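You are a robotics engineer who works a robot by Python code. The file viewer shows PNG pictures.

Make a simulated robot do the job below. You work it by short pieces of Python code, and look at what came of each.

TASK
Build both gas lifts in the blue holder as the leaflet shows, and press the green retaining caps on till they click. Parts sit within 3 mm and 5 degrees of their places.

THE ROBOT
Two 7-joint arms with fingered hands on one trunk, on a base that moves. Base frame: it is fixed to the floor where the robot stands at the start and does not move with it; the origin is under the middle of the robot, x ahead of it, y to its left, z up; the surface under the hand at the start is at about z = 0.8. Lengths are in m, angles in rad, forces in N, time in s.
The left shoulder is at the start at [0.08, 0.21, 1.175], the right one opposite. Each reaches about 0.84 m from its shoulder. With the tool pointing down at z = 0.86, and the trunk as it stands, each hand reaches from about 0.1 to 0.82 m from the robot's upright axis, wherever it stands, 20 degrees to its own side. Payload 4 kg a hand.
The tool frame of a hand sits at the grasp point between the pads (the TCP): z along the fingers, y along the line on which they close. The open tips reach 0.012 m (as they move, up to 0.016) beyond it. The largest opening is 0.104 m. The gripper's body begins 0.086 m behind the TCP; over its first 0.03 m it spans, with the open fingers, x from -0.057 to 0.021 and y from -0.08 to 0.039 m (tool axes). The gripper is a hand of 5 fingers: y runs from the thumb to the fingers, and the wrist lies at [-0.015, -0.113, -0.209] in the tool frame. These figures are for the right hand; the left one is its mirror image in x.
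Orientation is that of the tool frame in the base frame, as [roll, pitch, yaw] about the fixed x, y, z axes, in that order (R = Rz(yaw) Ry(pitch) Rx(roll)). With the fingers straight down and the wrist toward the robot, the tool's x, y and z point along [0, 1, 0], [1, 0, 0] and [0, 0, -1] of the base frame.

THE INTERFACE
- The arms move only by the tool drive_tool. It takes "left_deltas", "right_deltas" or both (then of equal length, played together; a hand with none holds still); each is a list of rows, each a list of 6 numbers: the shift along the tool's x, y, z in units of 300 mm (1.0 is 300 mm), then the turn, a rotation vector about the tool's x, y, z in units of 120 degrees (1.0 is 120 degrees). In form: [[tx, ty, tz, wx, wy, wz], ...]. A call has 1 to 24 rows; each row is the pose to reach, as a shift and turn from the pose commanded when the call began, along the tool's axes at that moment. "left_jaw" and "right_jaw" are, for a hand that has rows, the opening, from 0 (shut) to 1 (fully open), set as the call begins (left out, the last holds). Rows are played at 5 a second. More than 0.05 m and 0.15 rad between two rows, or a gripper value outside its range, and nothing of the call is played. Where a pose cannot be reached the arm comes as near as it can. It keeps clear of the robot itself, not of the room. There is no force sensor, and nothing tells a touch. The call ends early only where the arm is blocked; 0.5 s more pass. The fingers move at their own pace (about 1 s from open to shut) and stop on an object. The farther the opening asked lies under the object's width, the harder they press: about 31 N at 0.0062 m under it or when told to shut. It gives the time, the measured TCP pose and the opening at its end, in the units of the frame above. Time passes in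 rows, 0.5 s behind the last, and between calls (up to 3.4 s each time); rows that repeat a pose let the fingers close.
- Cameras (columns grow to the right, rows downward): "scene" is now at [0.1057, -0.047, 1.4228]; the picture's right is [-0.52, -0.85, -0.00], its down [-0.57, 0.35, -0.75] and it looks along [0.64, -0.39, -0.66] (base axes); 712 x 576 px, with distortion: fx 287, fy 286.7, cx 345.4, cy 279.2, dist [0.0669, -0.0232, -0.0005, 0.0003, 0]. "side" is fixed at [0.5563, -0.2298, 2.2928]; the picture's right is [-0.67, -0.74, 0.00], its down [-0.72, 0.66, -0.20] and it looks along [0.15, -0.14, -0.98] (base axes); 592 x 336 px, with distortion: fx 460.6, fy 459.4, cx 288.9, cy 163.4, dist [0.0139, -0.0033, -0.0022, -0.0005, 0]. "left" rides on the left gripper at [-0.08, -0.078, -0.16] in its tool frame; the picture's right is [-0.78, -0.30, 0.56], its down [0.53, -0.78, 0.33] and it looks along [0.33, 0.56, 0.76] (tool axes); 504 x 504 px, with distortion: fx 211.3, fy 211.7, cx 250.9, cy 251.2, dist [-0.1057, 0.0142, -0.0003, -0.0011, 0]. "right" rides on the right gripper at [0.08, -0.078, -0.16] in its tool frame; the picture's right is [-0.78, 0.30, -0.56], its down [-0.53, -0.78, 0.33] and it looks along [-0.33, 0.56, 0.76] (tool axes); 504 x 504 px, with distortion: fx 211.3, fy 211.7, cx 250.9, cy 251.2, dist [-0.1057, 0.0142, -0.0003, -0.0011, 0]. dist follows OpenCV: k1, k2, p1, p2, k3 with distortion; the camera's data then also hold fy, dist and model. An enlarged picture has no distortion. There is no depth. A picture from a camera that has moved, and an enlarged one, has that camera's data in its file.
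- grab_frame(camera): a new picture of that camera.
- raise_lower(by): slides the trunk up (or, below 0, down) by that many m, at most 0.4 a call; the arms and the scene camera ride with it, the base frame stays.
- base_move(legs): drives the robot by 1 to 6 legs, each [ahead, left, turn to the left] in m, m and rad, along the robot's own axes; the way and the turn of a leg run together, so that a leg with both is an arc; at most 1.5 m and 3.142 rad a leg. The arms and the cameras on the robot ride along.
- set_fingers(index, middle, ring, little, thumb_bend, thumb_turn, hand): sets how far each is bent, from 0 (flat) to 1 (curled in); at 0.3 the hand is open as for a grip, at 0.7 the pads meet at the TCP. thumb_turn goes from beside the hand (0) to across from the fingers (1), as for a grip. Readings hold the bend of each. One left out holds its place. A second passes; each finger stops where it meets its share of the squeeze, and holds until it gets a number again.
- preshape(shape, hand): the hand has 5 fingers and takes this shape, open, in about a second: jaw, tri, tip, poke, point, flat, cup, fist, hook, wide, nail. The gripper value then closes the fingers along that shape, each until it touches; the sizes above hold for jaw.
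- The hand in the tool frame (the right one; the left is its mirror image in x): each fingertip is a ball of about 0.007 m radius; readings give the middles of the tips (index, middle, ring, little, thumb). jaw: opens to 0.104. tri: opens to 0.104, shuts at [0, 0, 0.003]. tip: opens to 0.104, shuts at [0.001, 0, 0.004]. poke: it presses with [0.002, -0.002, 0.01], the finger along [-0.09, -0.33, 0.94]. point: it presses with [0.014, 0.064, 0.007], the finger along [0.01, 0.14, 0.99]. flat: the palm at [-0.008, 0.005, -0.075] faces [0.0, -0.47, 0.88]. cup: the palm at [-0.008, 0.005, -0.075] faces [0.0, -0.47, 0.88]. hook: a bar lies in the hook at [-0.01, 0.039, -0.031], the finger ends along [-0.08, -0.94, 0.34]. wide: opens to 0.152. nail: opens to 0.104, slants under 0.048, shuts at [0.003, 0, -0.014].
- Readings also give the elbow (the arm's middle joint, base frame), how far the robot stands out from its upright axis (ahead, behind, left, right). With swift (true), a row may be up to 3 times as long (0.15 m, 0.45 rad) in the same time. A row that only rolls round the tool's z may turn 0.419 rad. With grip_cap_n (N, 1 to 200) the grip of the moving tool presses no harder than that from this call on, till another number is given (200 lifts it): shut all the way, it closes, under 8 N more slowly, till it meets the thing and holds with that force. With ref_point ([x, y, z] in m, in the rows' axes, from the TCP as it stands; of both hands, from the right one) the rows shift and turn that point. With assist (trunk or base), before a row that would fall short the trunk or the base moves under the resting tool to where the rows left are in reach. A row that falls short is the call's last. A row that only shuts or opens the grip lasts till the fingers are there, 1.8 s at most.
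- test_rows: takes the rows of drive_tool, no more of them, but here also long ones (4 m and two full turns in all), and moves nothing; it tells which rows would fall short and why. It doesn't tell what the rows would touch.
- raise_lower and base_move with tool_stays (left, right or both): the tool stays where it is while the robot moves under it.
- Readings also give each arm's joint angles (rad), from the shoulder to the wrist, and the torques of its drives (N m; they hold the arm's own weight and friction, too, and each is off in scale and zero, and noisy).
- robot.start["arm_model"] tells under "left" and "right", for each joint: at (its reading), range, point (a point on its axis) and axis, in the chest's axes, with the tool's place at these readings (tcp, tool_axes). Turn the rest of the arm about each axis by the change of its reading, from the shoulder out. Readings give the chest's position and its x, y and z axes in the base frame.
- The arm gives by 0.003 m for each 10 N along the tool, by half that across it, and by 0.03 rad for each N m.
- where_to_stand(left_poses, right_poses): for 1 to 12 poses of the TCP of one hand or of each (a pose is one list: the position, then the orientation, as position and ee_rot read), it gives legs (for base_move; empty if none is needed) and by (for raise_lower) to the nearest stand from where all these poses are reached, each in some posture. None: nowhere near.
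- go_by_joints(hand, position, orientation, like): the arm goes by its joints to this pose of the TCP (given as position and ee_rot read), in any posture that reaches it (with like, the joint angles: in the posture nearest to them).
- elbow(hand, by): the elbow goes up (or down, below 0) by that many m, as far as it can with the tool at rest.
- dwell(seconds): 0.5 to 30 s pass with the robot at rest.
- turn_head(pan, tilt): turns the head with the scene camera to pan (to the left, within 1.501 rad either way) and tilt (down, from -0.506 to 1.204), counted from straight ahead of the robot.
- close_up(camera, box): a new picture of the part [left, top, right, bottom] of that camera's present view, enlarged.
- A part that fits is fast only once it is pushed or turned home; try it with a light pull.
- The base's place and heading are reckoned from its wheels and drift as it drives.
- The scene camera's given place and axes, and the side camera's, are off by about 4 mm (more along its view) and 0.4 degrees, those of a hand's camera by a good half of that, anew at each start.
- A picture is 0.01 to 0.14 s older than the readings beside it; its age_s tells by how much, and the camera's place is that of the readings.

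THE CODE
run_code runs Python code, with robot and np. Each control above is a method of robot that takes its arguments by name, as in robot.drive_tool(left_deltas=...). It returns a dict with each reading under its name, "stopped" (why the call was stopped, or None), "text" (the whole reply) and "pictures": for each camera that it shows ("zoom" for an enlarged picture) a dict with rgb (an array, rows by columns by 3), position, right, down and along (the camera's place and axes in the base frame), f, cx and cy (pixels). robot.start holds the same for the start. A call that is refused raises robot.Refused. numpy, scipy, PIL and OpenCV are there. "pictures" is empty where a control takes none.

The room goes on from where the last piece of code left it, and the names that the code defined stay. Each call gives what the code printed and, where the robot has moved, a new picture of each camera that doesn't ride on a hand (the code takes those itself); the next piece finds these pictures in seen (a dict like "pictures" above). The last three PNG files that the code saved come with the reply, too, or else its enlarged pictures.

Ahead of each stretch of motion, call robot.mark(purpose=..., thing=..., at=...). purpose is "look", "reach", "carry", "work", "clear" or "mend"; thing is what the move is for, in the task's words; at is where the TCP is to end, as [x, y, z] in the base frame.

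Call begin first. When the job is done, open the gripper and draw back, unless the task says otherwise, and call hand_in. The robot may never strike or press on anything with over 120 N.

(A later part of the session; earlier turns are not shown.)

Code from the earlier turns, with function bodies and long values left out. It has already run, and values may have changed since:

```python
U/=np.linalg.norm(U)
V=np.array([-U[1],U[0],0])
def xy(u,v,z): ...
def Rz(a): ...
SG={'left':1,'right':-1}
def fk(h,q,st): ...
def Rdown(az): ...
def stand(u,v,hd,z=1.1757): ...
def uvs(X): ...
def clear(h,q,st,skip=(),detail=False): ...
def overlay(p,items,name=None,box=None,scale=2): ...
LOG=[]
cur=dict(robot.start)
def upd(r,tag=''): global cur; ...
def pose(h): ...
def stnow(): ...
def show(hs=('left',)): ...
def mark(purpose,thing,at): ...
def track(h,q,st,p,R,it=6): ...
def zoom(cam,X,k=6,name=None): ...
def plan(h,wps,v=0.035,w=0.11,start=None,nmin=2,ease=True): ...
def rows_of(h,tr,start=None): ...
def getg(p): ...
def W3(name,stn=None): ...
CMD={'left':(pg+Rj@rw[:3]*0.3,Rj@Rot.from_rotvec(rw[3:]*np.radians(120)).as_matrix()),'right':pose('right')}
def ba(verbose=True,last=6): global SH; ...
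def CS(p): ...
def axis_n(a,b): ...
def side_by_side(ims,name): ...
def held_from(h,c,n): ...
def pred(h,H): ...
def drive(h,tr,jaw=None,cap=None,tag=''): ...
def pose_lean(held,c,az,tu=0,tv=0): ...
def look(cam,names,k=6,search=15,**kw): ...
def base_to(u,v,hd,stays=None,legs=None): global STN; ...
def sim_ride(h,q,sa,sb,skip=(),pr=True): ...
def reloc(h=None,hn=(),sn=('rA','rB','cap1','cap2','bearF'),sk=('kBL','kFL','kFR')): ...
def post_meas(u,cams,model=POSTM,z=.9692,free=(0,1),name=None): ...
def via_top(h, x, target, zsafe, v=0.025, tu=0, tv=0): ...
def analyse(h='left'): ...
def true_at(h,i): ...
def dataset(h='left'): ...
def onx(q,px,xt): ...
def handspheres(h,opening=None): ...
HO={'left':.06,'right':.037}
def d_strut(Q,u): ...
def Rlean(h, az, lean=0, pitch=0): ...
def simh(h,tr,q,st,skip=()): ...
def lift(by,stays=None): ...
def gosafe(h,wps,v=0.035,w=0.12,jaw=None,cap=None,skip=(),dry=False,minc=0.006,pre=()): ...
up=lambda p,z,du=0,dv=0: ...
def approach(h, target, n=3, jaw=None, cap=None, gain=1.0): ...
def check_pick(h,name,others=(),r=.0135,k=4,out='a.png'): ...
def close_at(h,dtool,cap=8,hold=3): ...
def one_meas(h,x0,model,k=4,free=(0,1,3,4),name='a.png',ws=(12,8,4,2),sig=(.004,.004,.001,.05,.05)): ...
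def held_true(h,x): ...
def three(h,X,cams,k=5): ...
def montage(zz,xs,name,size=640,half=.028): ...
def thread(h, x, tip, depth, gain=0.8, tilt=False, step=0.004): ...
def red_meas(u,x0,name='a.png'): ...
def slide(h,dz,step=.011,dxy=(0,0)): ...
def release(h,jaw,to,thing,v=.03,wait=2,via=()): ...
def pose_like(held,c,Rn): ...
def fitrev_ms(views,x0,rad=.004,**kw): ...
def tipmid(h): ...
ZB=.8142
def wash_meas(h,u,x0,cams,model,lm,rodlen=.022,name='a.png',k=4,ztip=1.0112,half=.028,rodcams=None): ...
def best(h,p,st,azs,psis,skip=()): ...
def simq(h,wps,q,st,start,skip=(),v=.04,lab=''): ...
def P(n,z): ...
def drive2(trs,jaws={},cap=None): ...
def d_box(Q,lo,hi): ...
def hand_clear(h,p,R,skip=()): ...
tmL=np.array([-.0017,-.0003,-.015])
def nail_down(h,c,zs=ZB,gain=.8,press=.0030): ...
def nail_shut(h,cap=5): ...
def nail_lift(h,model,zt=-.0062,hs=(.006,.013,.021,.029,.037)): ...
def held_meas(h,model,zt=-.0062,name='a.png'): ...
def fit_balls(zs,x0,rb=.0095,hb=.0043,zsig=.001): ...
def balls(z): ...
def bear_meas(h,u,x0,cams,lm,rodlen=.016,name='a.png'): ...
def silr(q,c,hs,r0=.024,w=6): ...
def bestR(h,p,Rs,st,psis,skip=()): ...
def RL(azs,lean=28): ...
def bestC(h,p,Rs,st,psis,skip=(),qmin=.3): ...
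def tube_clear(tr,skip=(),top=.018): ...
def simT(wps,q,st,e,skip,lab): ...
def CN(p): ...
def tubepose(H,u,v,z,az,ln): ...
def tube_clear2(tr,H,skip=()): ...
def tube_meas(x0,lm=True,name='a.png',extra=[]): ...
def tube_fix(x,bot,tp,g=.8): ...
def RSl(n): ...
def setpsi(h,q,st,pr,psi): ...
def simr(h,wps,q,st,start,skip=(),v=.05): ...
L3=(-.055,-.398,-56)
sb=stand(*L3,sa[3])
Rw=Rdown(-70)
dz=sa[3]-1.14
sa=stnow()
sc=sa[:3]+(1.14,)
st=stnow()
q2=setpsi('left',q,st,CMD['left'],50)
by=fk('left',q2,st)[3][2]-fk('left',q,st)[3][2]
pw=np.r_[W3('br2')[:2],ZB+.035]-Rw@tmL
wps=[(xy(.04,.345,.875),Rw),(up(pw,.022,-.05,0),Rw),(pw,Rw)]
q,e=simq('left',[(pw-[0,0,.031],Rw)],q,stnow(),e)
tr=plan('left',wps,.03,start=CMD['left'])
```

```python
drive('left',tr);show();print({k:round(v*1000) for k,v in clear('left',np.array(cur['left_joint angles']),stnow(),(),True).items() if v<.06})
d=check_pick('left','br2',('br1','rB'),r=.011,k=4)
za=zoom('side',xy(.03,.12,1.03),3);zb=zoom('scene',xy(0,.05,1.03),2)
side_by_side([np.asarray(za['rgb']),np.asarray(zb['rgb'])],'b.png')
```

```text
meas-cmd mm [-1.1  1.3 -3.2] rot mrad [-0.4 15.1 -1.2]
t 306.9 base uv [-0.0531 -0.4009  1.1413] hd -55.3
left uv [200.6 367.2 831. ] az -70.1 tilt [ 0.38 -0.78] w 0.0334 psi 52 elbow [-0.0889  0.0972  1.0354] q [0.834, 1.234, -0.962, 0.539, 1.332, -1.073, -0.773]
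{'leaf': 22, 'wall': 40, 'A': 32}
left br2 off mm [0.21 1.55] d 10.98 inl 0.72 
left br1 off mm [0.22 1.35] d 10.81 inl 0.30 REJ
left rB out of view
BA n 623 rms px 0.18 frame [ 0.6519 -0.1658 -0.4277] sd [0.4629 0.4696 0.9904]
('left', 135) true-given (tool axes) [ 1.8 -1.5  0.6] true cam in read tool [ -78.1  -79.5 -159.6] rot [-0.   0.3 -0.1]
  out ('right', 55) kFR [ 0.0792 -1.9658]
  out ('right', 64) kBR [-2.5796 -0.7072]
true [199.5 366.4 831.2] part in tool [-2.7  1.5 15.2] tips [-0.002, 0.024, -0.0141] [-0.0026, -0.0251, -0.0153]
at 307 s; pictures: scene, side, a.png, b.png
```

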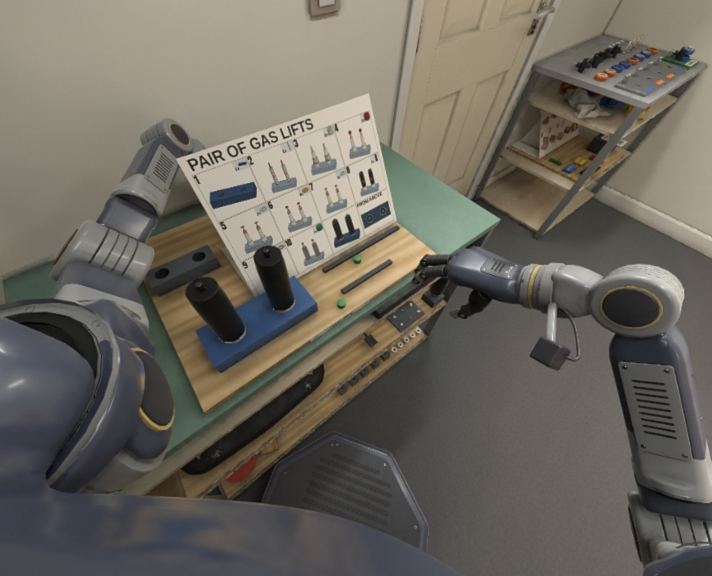

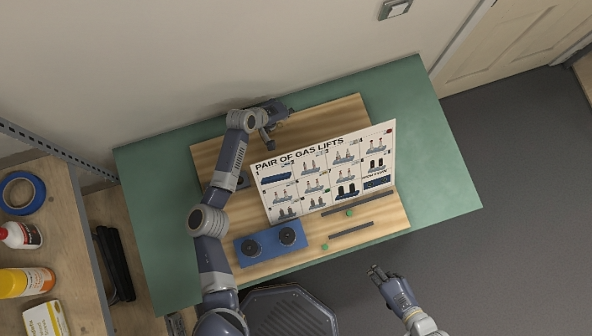

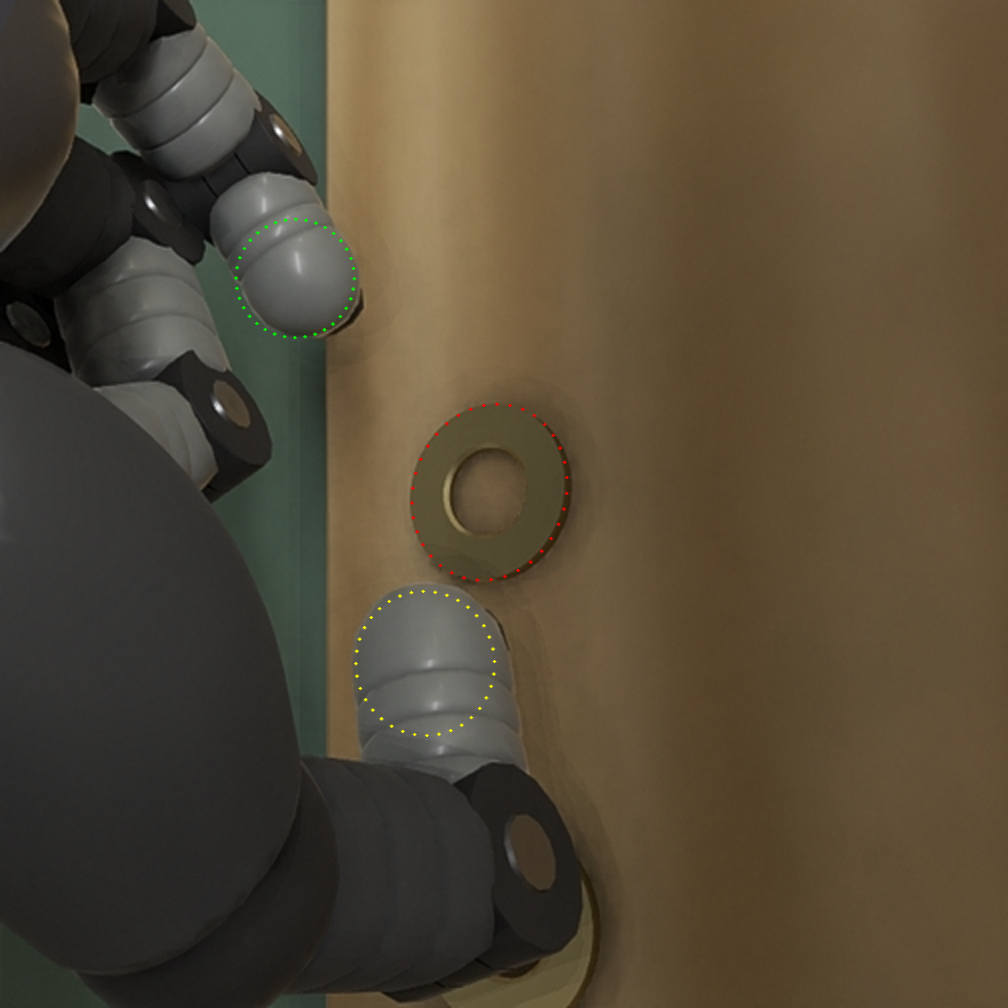

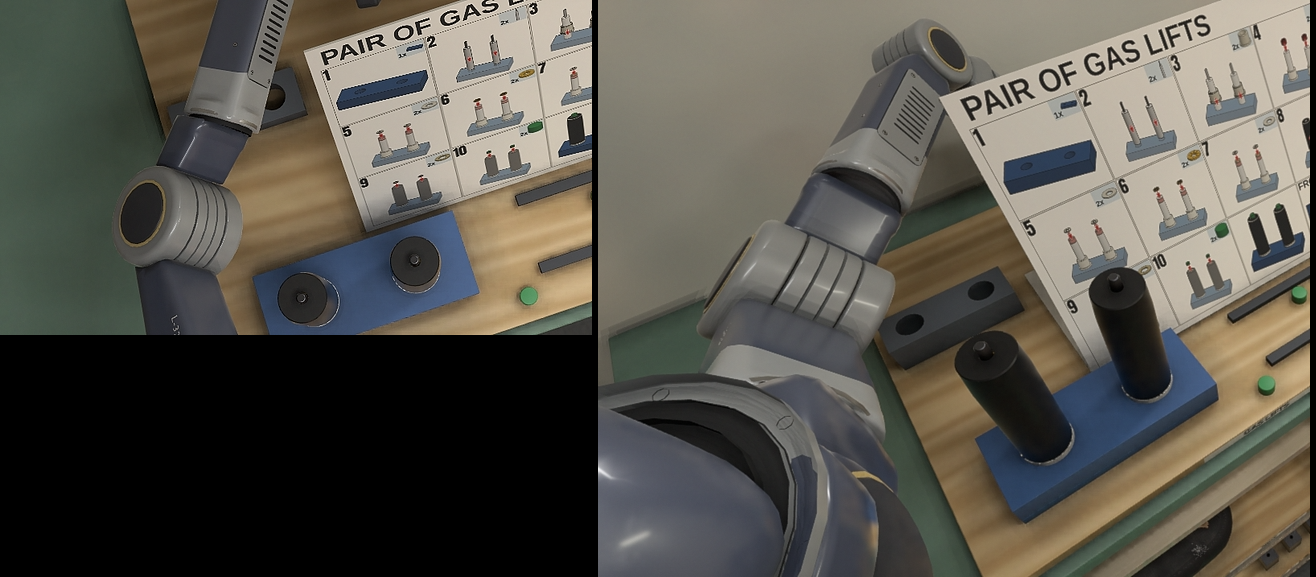

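```python
BRASS=[('all',.011,.002),('all',.0056,.002),('near',.011,0)]
nail_down('left',W3('br2')-.0013*U-.0003*V);nail_shut('left')
mark('carry','first brass washer',xy(.11,0,.995))
H=nail_lift('left',BRASS,zt=-.0055,hs=(.006,.013,.021,.029))
```

```text
shift [  0.7   0.1 -23.6]
  meas-cmd mm [-0.6  0.4 -0.3] rot mrad [-5.6 12.5 -0.1]
[-0.002, 0.0236, -0.0142] [-0.0026, -0.0251, -0.0153]
  meas-cmd mm [1.  1.3 0.6] rot mrad [-6.7 11.6 -2.1]
t 309.7 base uv [-0.0531 -0.401   1.1414] hd -55.3
left uv [203.3 367.1 808.2] az -70.1 tilt [ 0.62 -0.44] w 0.0168 psi 51 elbow [-0.0815  0.0937  1.023 ] q [0.808, 1.204, -0.944, 0.482, 1.333, -1.028, -0.826]
[-0.0028, 0.014, -0.0142] [-0.0026, -0.017, -0.0153]
  meas-cmd mm [-0.1  0.7 -3.9] rot mrad [ 0.6 15.  -2.2]
t 311.1 base uv [-0.0531 -0.401   1.1407] hd -55.3
left uv [202.2 366.5 832.7] az -70.1 tilt [ 0.32 -0.8 ] w 0.0151 psi 54 elbow [-0.0891  0.0968  1.0365] q [0.838, 1.244, -0.993, 0.543, 1.358, -1.068, -0.763]
[-0.003, 0.0155, -0.0136] [-0.0034, -0.016, -0.0157]
rev [202.74 362.87 839.31] tilt deg [ 0.05 -0.2 ] inl 62 of 150
in tool [-3.7 -0.7 -6.6]
at 311 s; pictures: scene, side, a.png
```

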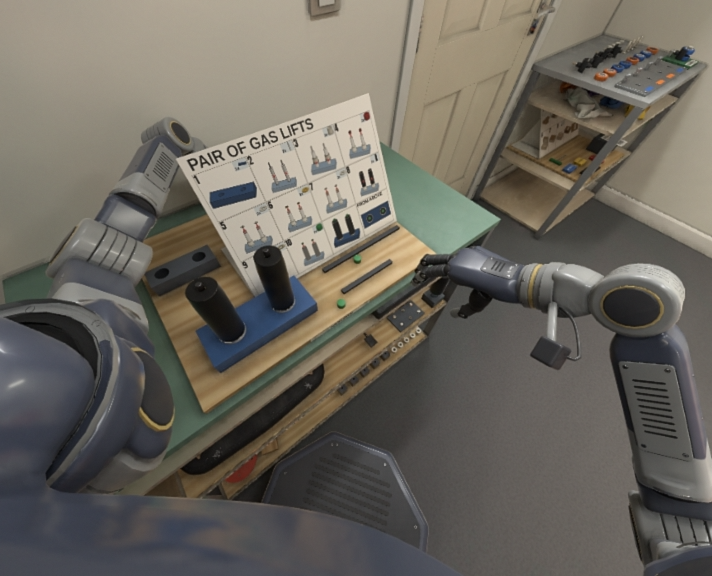

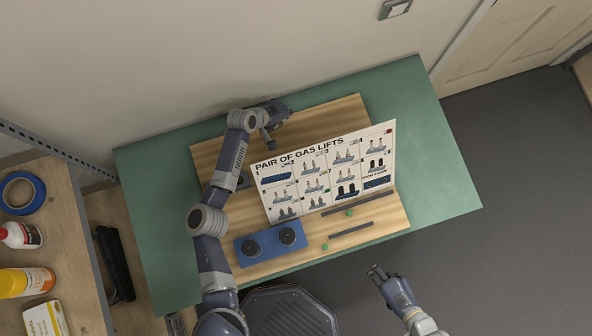

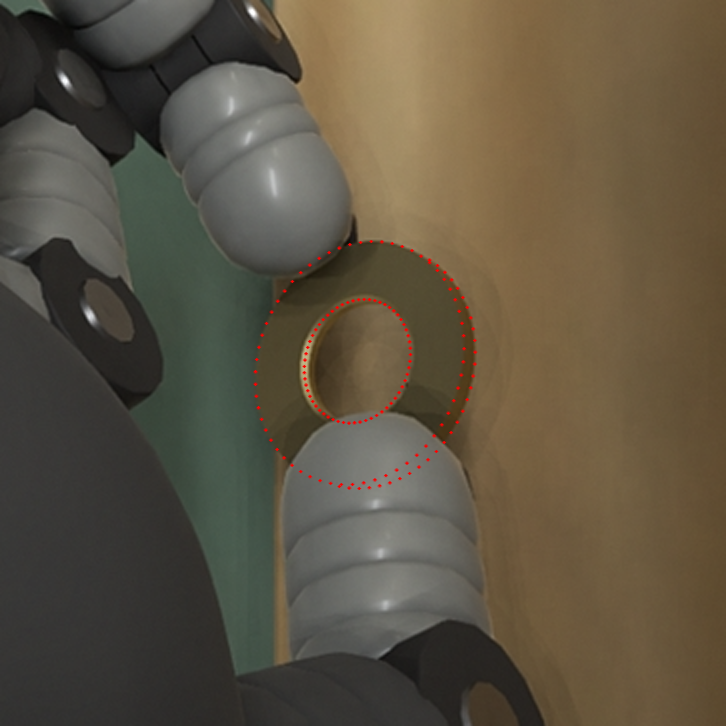

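```python
H=(np.array([-.003,-.0003,-.0062]),np.array([0,0,-1.]));st=stnow()
for azp,mid,m2 in((-100,(-.02,.16,.965),(.055,.065,1.014)),(-105,(-.015,.15,.97),(.06,.06,1.014)),(-95,(-.015,.16,.97),(.055,.065,1.014))):
    pe,Re=pose_lean(H,xy(.1097,0,1.0205),azp)
    wps=[(up(pw,.022,-.05,0),Rw),(xy(.04,.345,.875),Rw),(xy(-.03,.27,.915),Rdown(-78)),(xy(*mid),Rdown(-90)),(xy(*m2),Re),(pe,Re)]
    q,e=simq('left',wps,np.array(cur['left_joint angles']),st,CMD['left'],('B',),v=.034);q,e=simq('left',[(pe-[0,0,.02],Re)],q,st,e,('B',));print(q)
```

```text
rows 20 err 0.000 lim j0 0.16 psi 56 {'leaf': 31, 'shelf': 23, 'wall': 37, 'A': 33, 'hleaf': 31, 'hwall': 37, 'hA': 33}
    rows 3 err 0.000 lim j5 0.41 psi 55 {'A': 37, 'hA': 37}
[ 1.3909  1.1953 -1.0252  2.1386  1.604  -1.5822 -0.1269]
    rows 20 err 0.000 lim j0 0.15 psi 55 {'leaf': 31, 'shelf': 23, 'wall': 37, 'A': 35, 'hleaf': 31, 'hwall': 37, 'hA': 35}
    rows 3 err 0.000 lim j5 0.40 psi 55 {'A': 39, 'hA': 39}
[ 1.3761  1.1917 -1.0207  2.1031  1.6459 -1.5972 -0.2211]
    rows 20 err 0.000 lim j0 0.17 psi 56 {'leaf': 28, 'shelf': 25, 'wall': 37, 'A': 30, 'hleaf': 28, 'hwall': 37, 'hA': 30}
    rows 3 err 0.000 lim j3 0.39 psi 56 {'A': 36, 'hA': 36}
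[ 1.4012  1.1997 -1.0288  2.1732  1.5594 -1.5731 -0.0288]
at 311 s; pictures: none, as the robot has not moved
```

```python
z=robot.close_up(camera='side',box=[0,136,200,336])['pictures']['zoom'];z['cam']='side';z['stn']=0;z['shot']=('side',len(LOG));getg(z);q=CN(z)
items=[np.array([xy(-.38,v,zz_) for v in np.arange(-.3,.45,.01)]) for zz_ in(1.0,1.1,1.2)]
azp,mid,m2=-97,(-.015,.16,.97),(.055,.065,1.014);pe,Re=pose_lean(H,xy(.1097,0,1.0205),azp)
wps=[(up(pw,.022,-.05,0),Rw),(xy(.04,.345,.875),Rw),(xy(-.02,.275,.915),Rdown(-80)),(xy(*mid),Rdown(-90)),(xy(*m2),Re),(pe,Re)]
tr=plan('left',wps,.034,start=CMD['left']);qq=np.array(cur['left_joint angles']);E=[]
for p_,R_ in tr:qq,_=track('left',qq,st,p_,R_);E.append(fk('left',qq,st)[3])
E=np.array(E);print(np.round(uvs(E)[8:],3));simh('left',tr,cur['left_joint angles'],st,('B',))
overlay(q,items+[E],'a.png');
```

```text
[[-0.273  0.027  1.004]
 [-0.283  0.017  1.001]
 [-0.29   0.009  0.999]
 [-0.294  0.004  0.997]
 [-0.295  0.004  0.999]
 [-0.292  0.011  1.004]
 [-0.285  0.022  1.011]
 [-0.276  0.033  1.018]
 [-0.266  0.043  1.022]
 [-0.253  0.054  1.028]
 [-0.24   0.065  1.034]
 [-0.233  0.07   1.037]]
rows 20 err 0.0000 lim 0.17 psi 56 q [ 1.37  1.26 -0.97  2.14  1.64 -1.6  -0.04] {'leaf': 0.028, 'shelf': 0.025, 'wall': 0.037, 'A': 0.031}
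      hand {'leaf': 28, 'wall': 37, 'A': 31}
at 311 s; pictures: a.png
```

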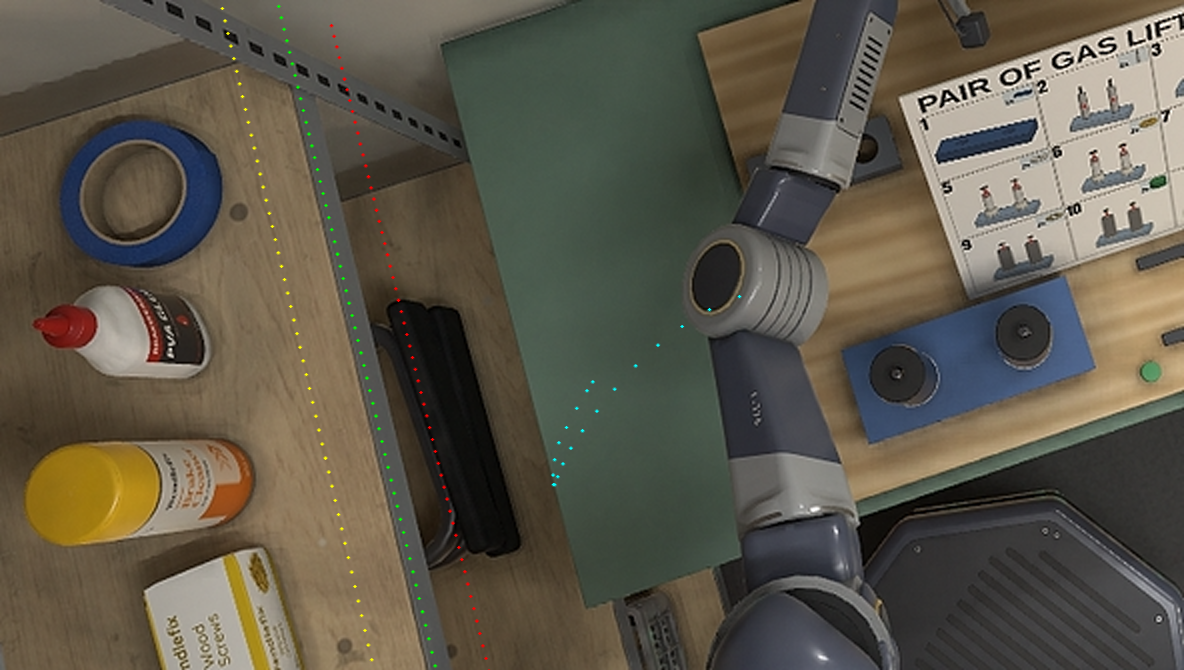

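```python
drive('left',tr);show()
LM3={'left':['kFL','kFR','cap1'],'right':['cap1','kFR','kFL','cap2'],'scene':['cap1','kFR','kFL']}
x,xr,zz=wash_meas('left',.11,pred('left',H),('left','right','scene'),BRASS,LM3,rodlen=.011)
```

```text
meas-cmd mm [-1.2  1.9  2.5] rot mrad [ 1.8 11.8  3.9]
t 315.7 base uv [-0.0531 -0.401   1.1405] hd -55.3
left uv [ 109.1    4.8 1016.8] az -96.8 tilt [ 0.19 -0.66] w 0.015 psi 55 elbow [-0.2365  0.068   1.0352] q [1.375, 1.258, -0.951, 2.135, 1.653, -1.604, -0.035]
left kFL off mm [0.43 0.42] 20 11 REJ
left kFR off mm [ 0.62 -0.1 ] 4 20 REJ
left cap1 off mm [0.78 0.36] d 17.95 inl 0.80 
right cap1 off mm [ 1.7  -0.64] d 18.28 inl 0.84 
right kFR off mm [ 2.25 -0.72] 20 20 
right kFL off mm [ 3.66 -0.68] 20 20 
right cap2 off mm [ 0.51 -1.11] d 18.11 inl 0.43 REJ
scene cap1 off mm [-0.16 -0.17] d 18.25 inl 0.86 
scene kFR off mm [-0.15 -0.16] 20 20 
scene kFL off mm [-0.09 -0.21] 20 20 
BA n 630 rms px 0.18 frame [ 0.6519 -0.166  -0.4278] sd [0.4118 0.4137 0.955 ]
  out ('right', 55) kFR [ 0.0774 -1.973 ]
  out ('right', 64) kBR [-2.5688 -0.7017]
rev [ 107.64    2.02 1022.79] tilt deg [-1.33  0.05] inl 194 of 450
rev [ 109.68    0.4  1011.2 ] tilt deg [0. 0.] inl 111 of 264
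at 316 s; pictures: scene, side, a.png
```

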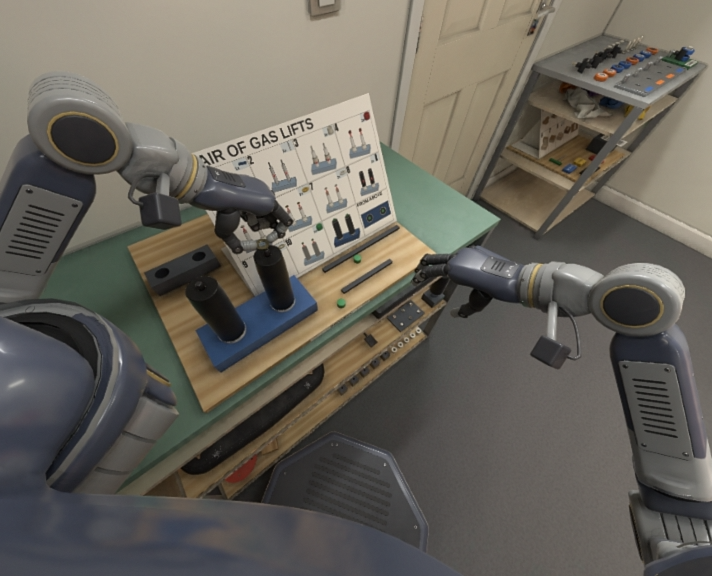

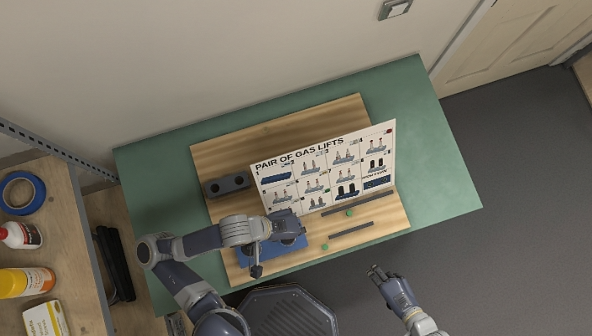

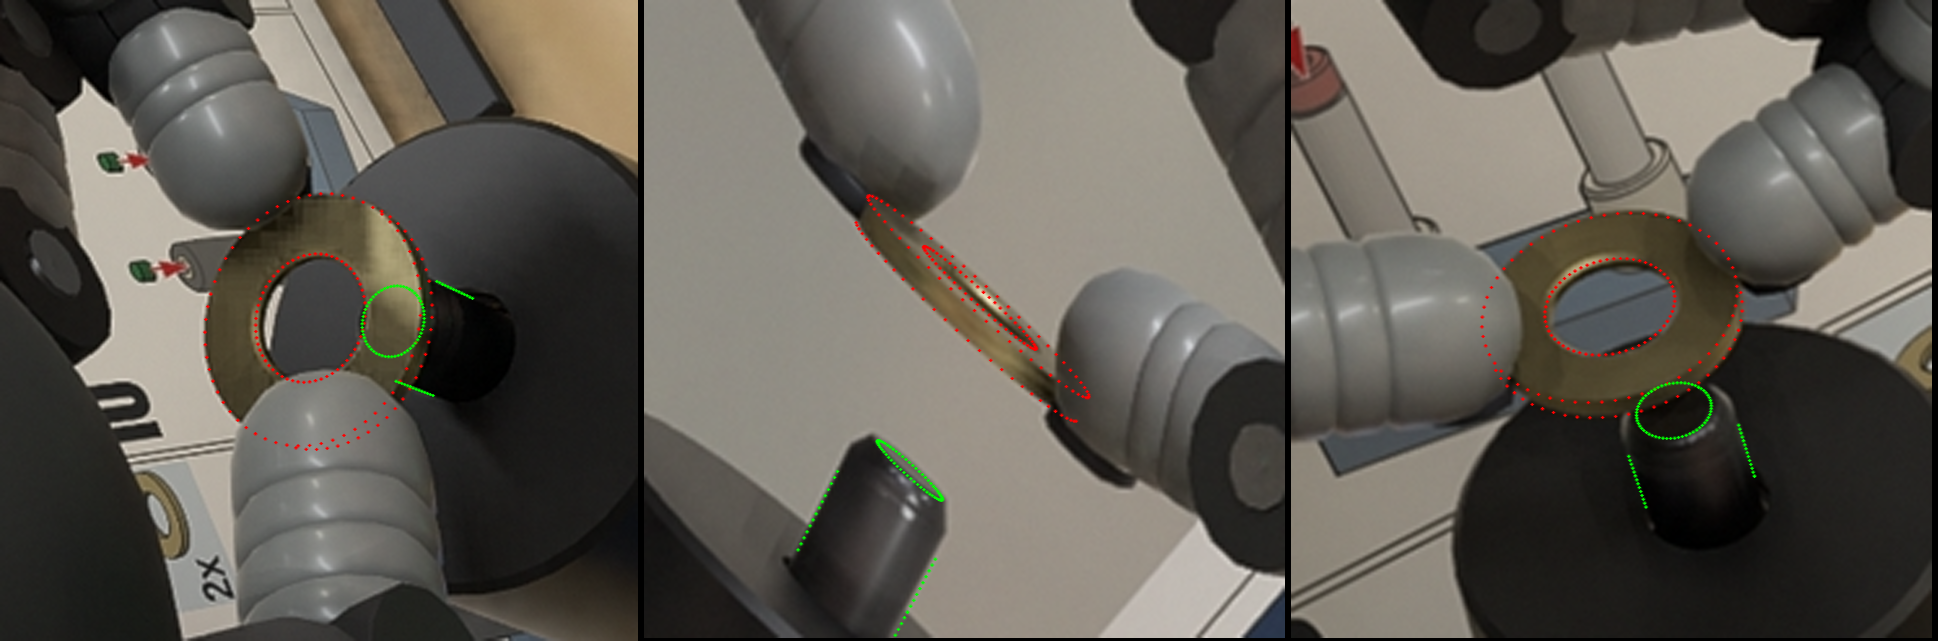

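```python
H=held_from('left',x[:3],axis_n(*x[3:]));LM3['left']=['cap1','cap2']
thread('left',x,xr[:3],.009,gain=.7,step=.004)
x,xr,zz=wash_meas('left',.11,pred('left',H),('left','right','scene'),BRASS,LM3,rodlen=.007)
```

```text
meas-cmd mm [-1.7  1.1  1.7] rot mrad [ 1.8 11.8  3.9]
t 317.1 base uv [-0.0533 -0.4012  1.1405] hd -55.3
left uv [110.    2.7 995.4] az -96.8 tilt [ 0.19 -0.66] w 0.0156 psi 55 elbow [-0.2365  0.0588  1.019 ] q [1.396, 1.19, -1.012, 2.161, 1.585, -1.583, -0.063]
left cap1 off mm [-1.42  1.44] d 17.80 inl 0.80 
left cap2 off mm [-2.15  1.44] d 17.80 inl 0.81 
right cap1 off mm [ 1.46 -0.82] d 18.29 inl 0.83 
right kFR off mm [ 1.97 -0.87] 20 20 
right kFL off mm [ 3.36 -0.9 ] 20 20 
right cap2 off mm [ 0.21 -1.26] d 18.00 inl 0.44 REJ
scene cap1 off mm [-0.25 -0.19] d 18.25 inl 0.83 
scene kFR off mm [-0.25 -0.16] 20 20 
scene kFL off mm [-0.2  -0.27] 20 20 
BA n 638 rms px 0.18 frame [ 0.6521 -0.166  -0.4276] sd [0.3841 0.3835 0.9273]
  out ('right', 55) kFR [ 0.08  -1.977]
  out ('right', 64) kBR [-2.559  -0.6965]
rev [ 108.93    0.17 1000.58] tilt deg [1.24 6.75] inl 154 of 450
rev [ 109.35    0.55 1011.2 ] tilt deg [0. 0.] inl 105 of 264
at 317 s; pictures: scene, side, a.png
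```

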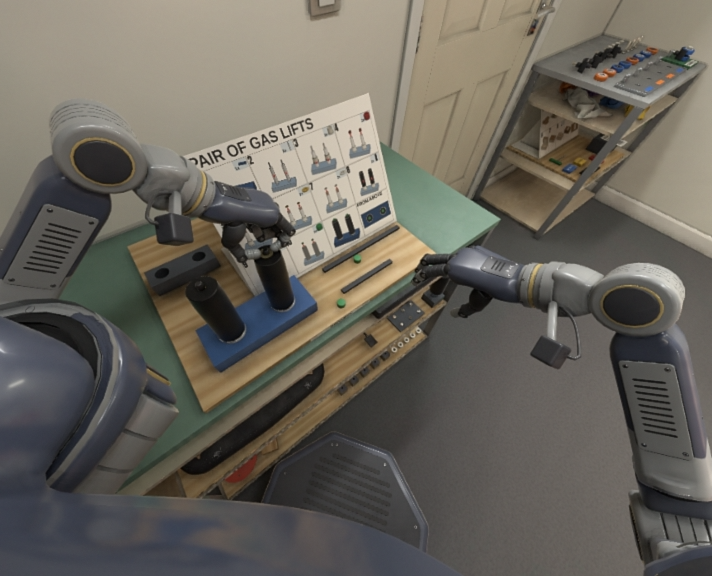

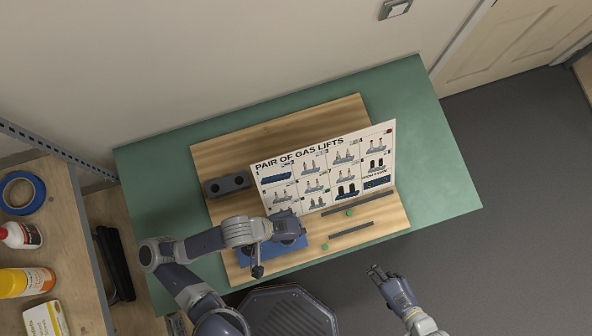

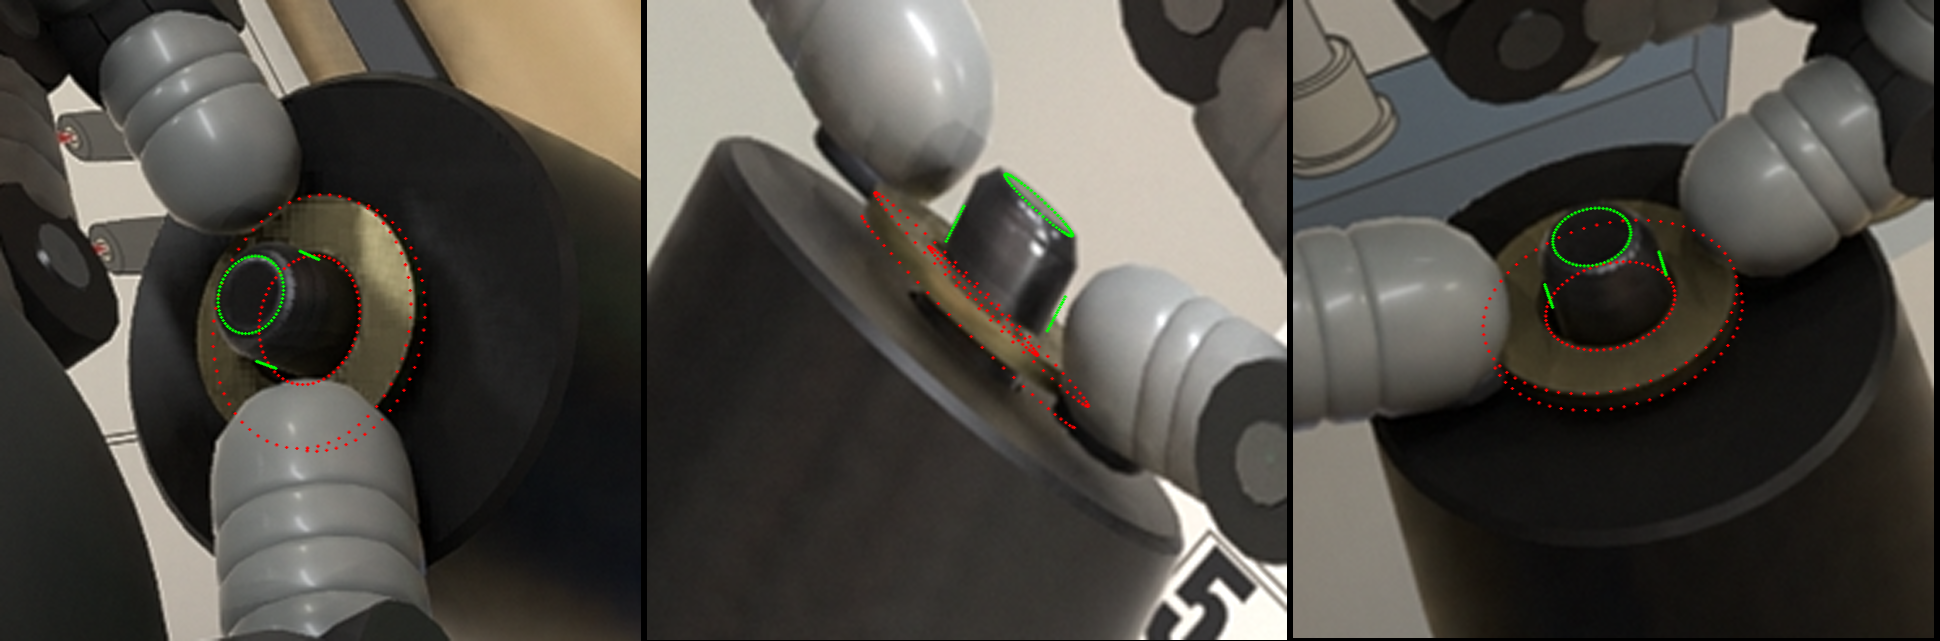

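```python
p0,R0=CMD['left']
release('left',.033/.104,(up(p0,.026,-.02,.025),R0),'first brass washer',via=[(up(p0,.022),R0)],v=.02)
zz=three('scene',xy(.11,0,1.0),('scene','right','left'),6)
x=fitrev_ms([(CS(z_),BRASS) for z_ in zz[::2]],np.r_[xy(.11,0,.999),0,0],ws=(6,4,2));montage(zz,[(x,BRASS)],'a.png')
Rb=Rdown(-68);pb=np.r_[W3('br1')[:2],ZB+.035]-Rb@tmL
wps=[(xy(.045,.075,1.012),Rdown(-95)),(xy(-.015,.16,.97),Rdown(-90)),(xy(-.02,.275,.915),Rdown(-78)),(xy(.05,.348,.87),Rb),(up(pb,.018,-.035,-.003),Rb),(pb,Rb)]
q,e=simq('left',wps,np.array(cur['left_joint angles']),stnow(),CMD['left'],v=.036);q,e=simq('left',[(pb-[0,0,.031],Rb)],q,stnow(),e);print(q)
```

```text
rows 7 err 0.0000 lim 0.36 psi 53 q [ 1.43  1.24 -0.93  2.08  1.68 -1.65 -0.14] {'shelf': 0.073, 'B': -0.009, 'A': 0.037}
  meas-cmd mm [-0.3  0.6  0.7] rot mrad [-0.1 10.6  5.9]
t 319.4 base uv [-0.0533 -0.4013  1.1404] hd -55.3
left uv [  91.3   27.2 1020.4] az -96.7 tilt [ 0.26 -0.55] w 0.0334 psi 53 elbow [-0.249   0.0599  1.0321] q [1.438, 1.241, -0.92, 2.079, 1.693, -1.644, -0.141]
rev [108.96   0.18 998.88] tilt deg [1.58 0.1 ] inl 119 of 300
    rows 17 err 0.000 lim j0 0.18 psi 53 {'leaf': 26, 'shelf': 26, 'wall': 38, 'B': 10, 'A': 35, 'hleaf': 26, 'hwall': 38, 'hB': 10, 'hA': 35}
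    rows 3 err 0.000 lim j3 0.61 psi 52 {'wall': 38, 'A': 44, 'hwall': 38}
[ 0.9647  1.1504 -0.9992  0.6453  1.3115 -1.0488 -0.7796]
at 319 s; pictures: scene, side, a.png
```

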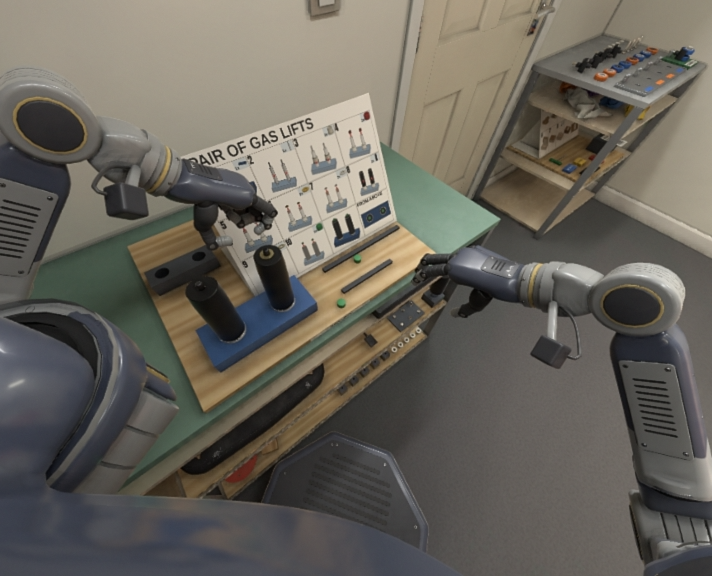

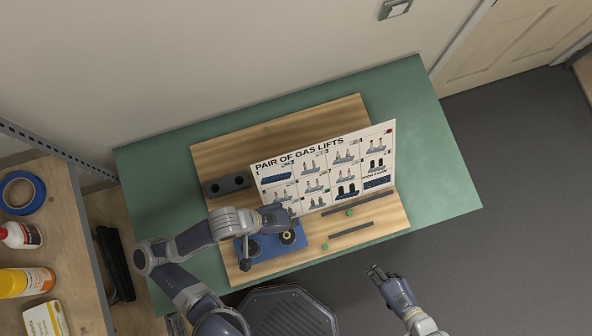

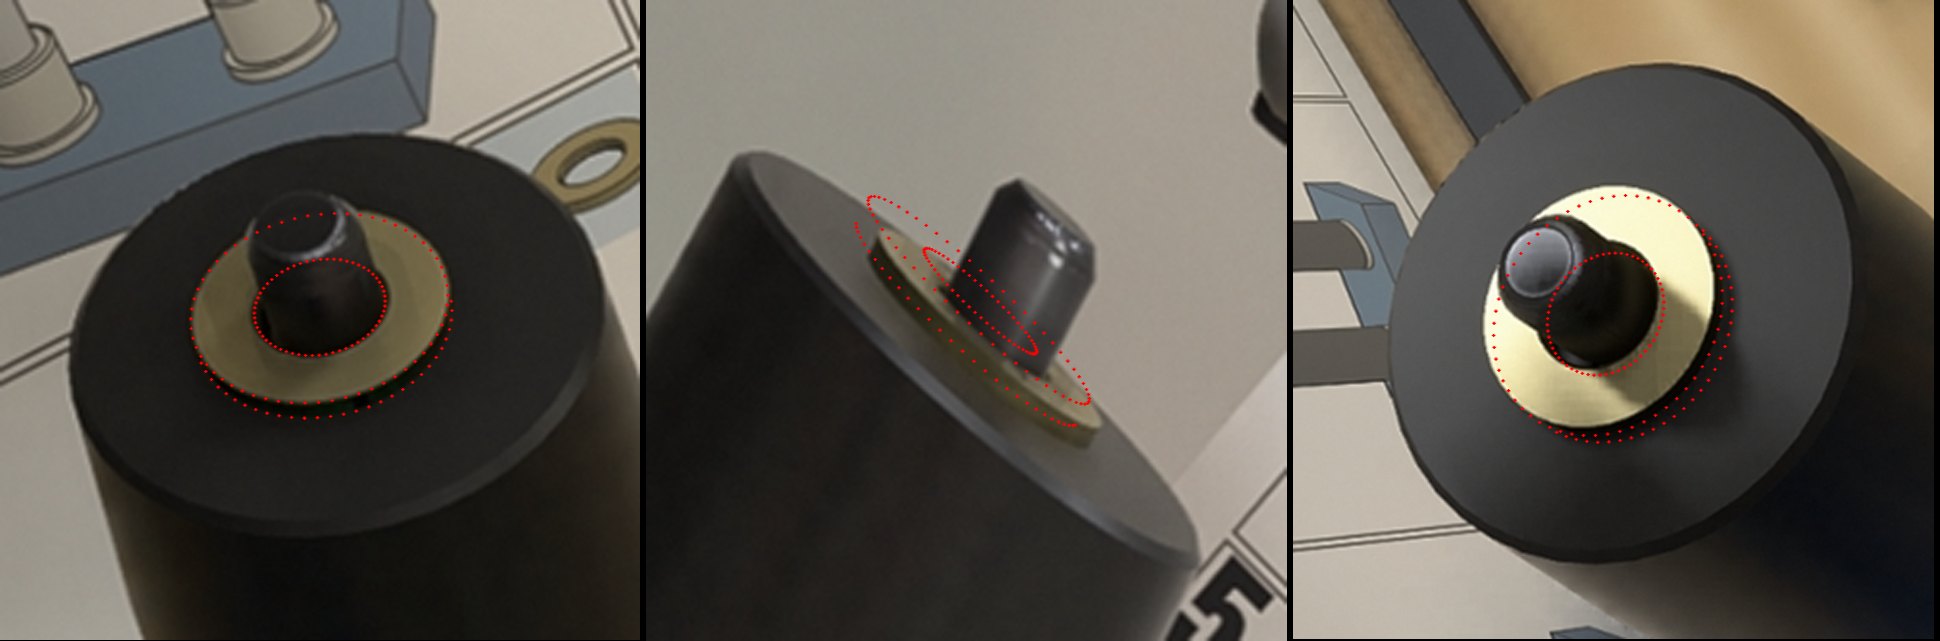

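```python
mark('reach','second brass washer',pb-[0,0,.031])
gosafe('left',wps,v=.036)
d=check_pick('left','br1',('rB',),r=.011,k=4)
```

```text
rows 17 err 0.0000 lim 0.18 psi 53 q [ 0.98  1.19 -1.    0.7   1.31 -1.1  -0.72] {'leaf': 0.026, 'shelf': 0.026, 'wall': 0.038, 'B': 0.01, 'A': 0.035}
      hand {'leaf': 26, 'wall': 38, 'B': 10, 'A': 35}
  meas-cmd mm [ 0.9  1.9 -3. ] rot mrad [ 3.3 15.9 -0.4]
t 323.3 base uv [-0.0533 -0.4013  1.141 ] hd -55.3
left uv [152.9 367.8 831.2] az -68.0 tilt [ 0.21 -0.91] w 0.0334 psi 51 elbow [-0.1274  0.0915  1.0184] q [0.974, 1.182, -0.967, 0.688, 1.293, -1.115, -0.733]
left br1 off mm [-0.31  1.19] d 11.09 inl 0.68 
left rB out of view
BA n 639 rms px 0.18 frame [ 0.6521 -0.166  -0.4275] sd [0.3783 0.3729 0.9154]
('left', 142) true-given (tool axes) [ 1.8 -1.2  0.3] true cam in read tool [ -78.5  -78.8 -159.7] rot [ 0.1  0.3 -0.1]
  out ('right', 55) kFR [ 0.0794 -1.9793]
  out ('right', 64) kBR [-2.556  -0.6946]
true [152.5 366.8 831.4] part in tool [-2.1 -1.  15.4] tips [-0.0023, 0.0242, -0.0128] [-0.0013, -0.0244, -0.0155]
at 323 s; pictures: scene, side, a.png
```

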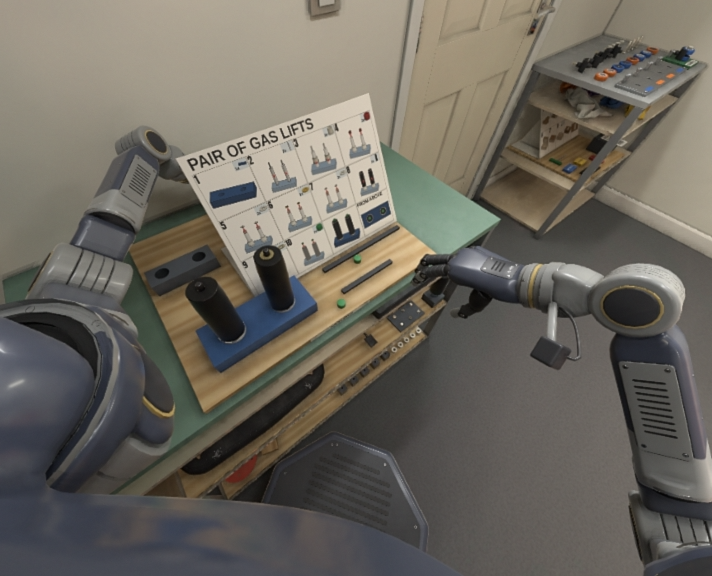

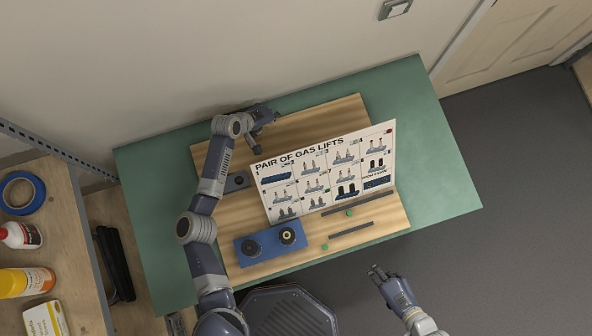

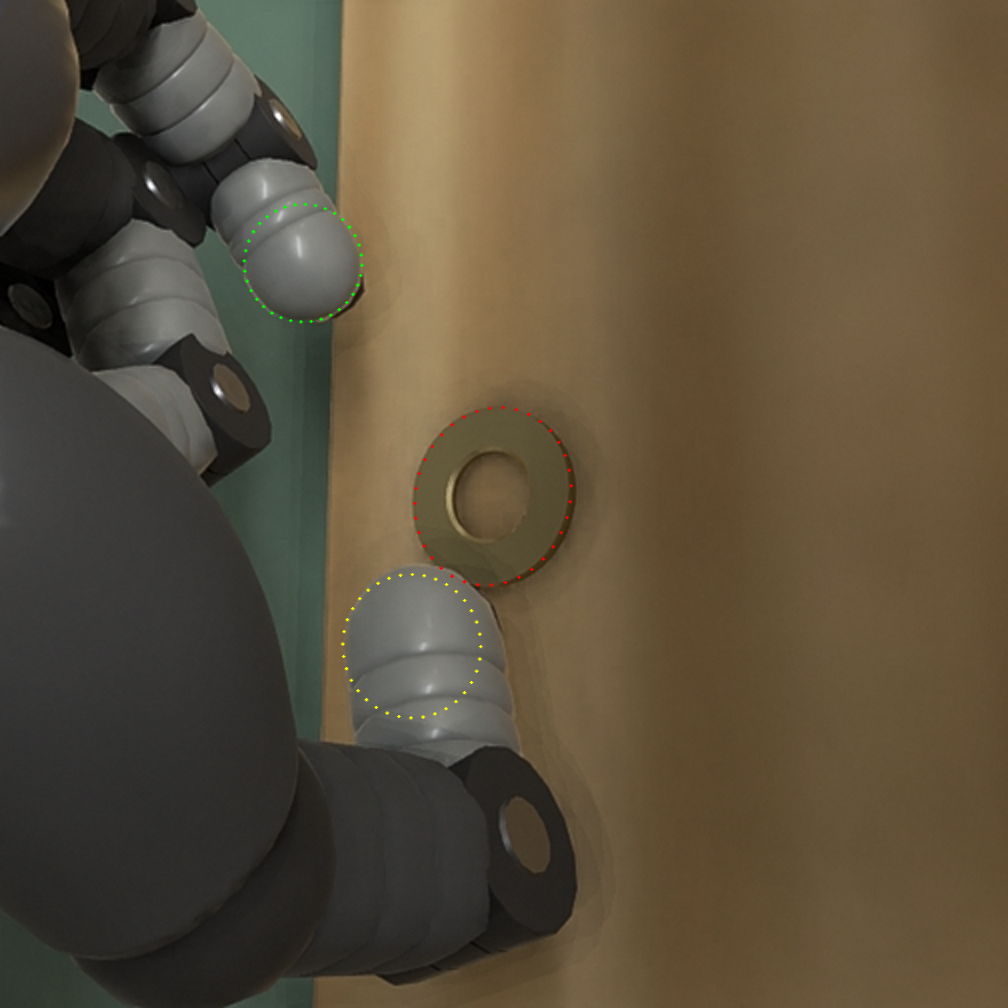

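```python
nail_down('left',W3('br1')-.0008*U-.0003*V);nail_shut('left')
mark('carry','second brass washer',xy(0,0,.995))
H=nail_lift('left',BRASS,zt=-.0055,hs=(.006,.013,.021,.029))
HO['right']=.032
for n in('cap2','cap1'):
    for ln in(-12,0,12):print(n,ln,' '.join('%d:%d'%(az,min(v for k,v in hand_clear('right',P(n,.8255),Rlean('right',az,ln)).items() if k!='board')*1000) for az in range(-105,121,15)))
```

```text
shift [ -1.4  -0.3 -23.8]
  meas-cmd mm [-0.2  0.6 -0.2] rot mrad [-3.  14.1  2.7]
[-0.0016, 0.0225, -0.0146] [-0.0013, -0.0244, -0.0155]
  meas-cmd mm [ 0.2  0.7 -0.2] rot mrad [-1.  14.1  3.7]
t 325.7 base uv [-0.0533 -0.4013  1.141 ] hd -55.3
left uv [151.2 366.3 807.2] az -67.8 tilt [ 0.39 -0.71] w 0.0181 psi 52 elbow [-0.1273  0.087   1.0092] q [0.97, 1.154, -0.988, 0.654, 1.316, -1.066, -0.773]
[-0.0031, 0.0141, -0.0141] [-0.0023, -0.0189, -0.0152]
  meas-cmd mm [-1.5 -0.2 -4.4] rot mrad [ 1.3 17.   1.6]
t 327.0 base uv [-0.0533 -0.4013  1.1403] hd -55.3
left uv [149.6 365.4 832. ] az -67.9 tilt [ 0.33 -0.92] w 0.0156 psi 51 elbow [-0.1306  0.09    1.0152] q [0.991, 1.18, -0.981, 0.71, 1.3, -1.117, -0.724]
[-0.0032, 0.0151, -0.0132] [-0.003, -0.0172, -0.014]
rev [150.86 366.45 833.24] tilt deg [-9.62 -6.12] inl 69 of 150
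in tool [ 0.5  1.6 -1.3]
cap2 -12 -105:-24 -90:-14 -75:7 -60:10 -45:6 -30:3 -15:3 0:4 15:5 30:6 45:9 60:14 75:19 90:23 105:21 120:16
cap2 0 -105:8 -90:22 -75:16 -60:12 -45:8 -30:5 -15:4 0:4 15:3 30:4 45:7 60:6 75:7 90:10 105:16 120:14
cap2 12 -105:14 -90:22 -75:16 -60:12 -45:9 -30:7 -15:6 0:3 15:1 30:2 45:0 60:-4 75:-4 90:-1 105:2 120:-10
cap1 -12 -105:-29 -90:-20 -75:-21 -60:-21 -45:6 -30:38 -15:52 0:49 15:49 30:47 45:47 60:46 75:47 90:53 105:49 120:47
cap1 0 -105:-12 -90:-21 -75:-24 -60:-13 -45:17 -30:46 -15:68 0:63 15:56 30:51 45:49 60:46 75:44 90:47 105:42 120:37
cap1 12 -105:-11 -90:-16 -75:-5 -60:18 -45:42 -30:67 -15:75 0:69 15:62 30:55 45:51 60:47 75:42 90:43 105:36 120:25
at 327 s; pictures: scene, side, a.png
```

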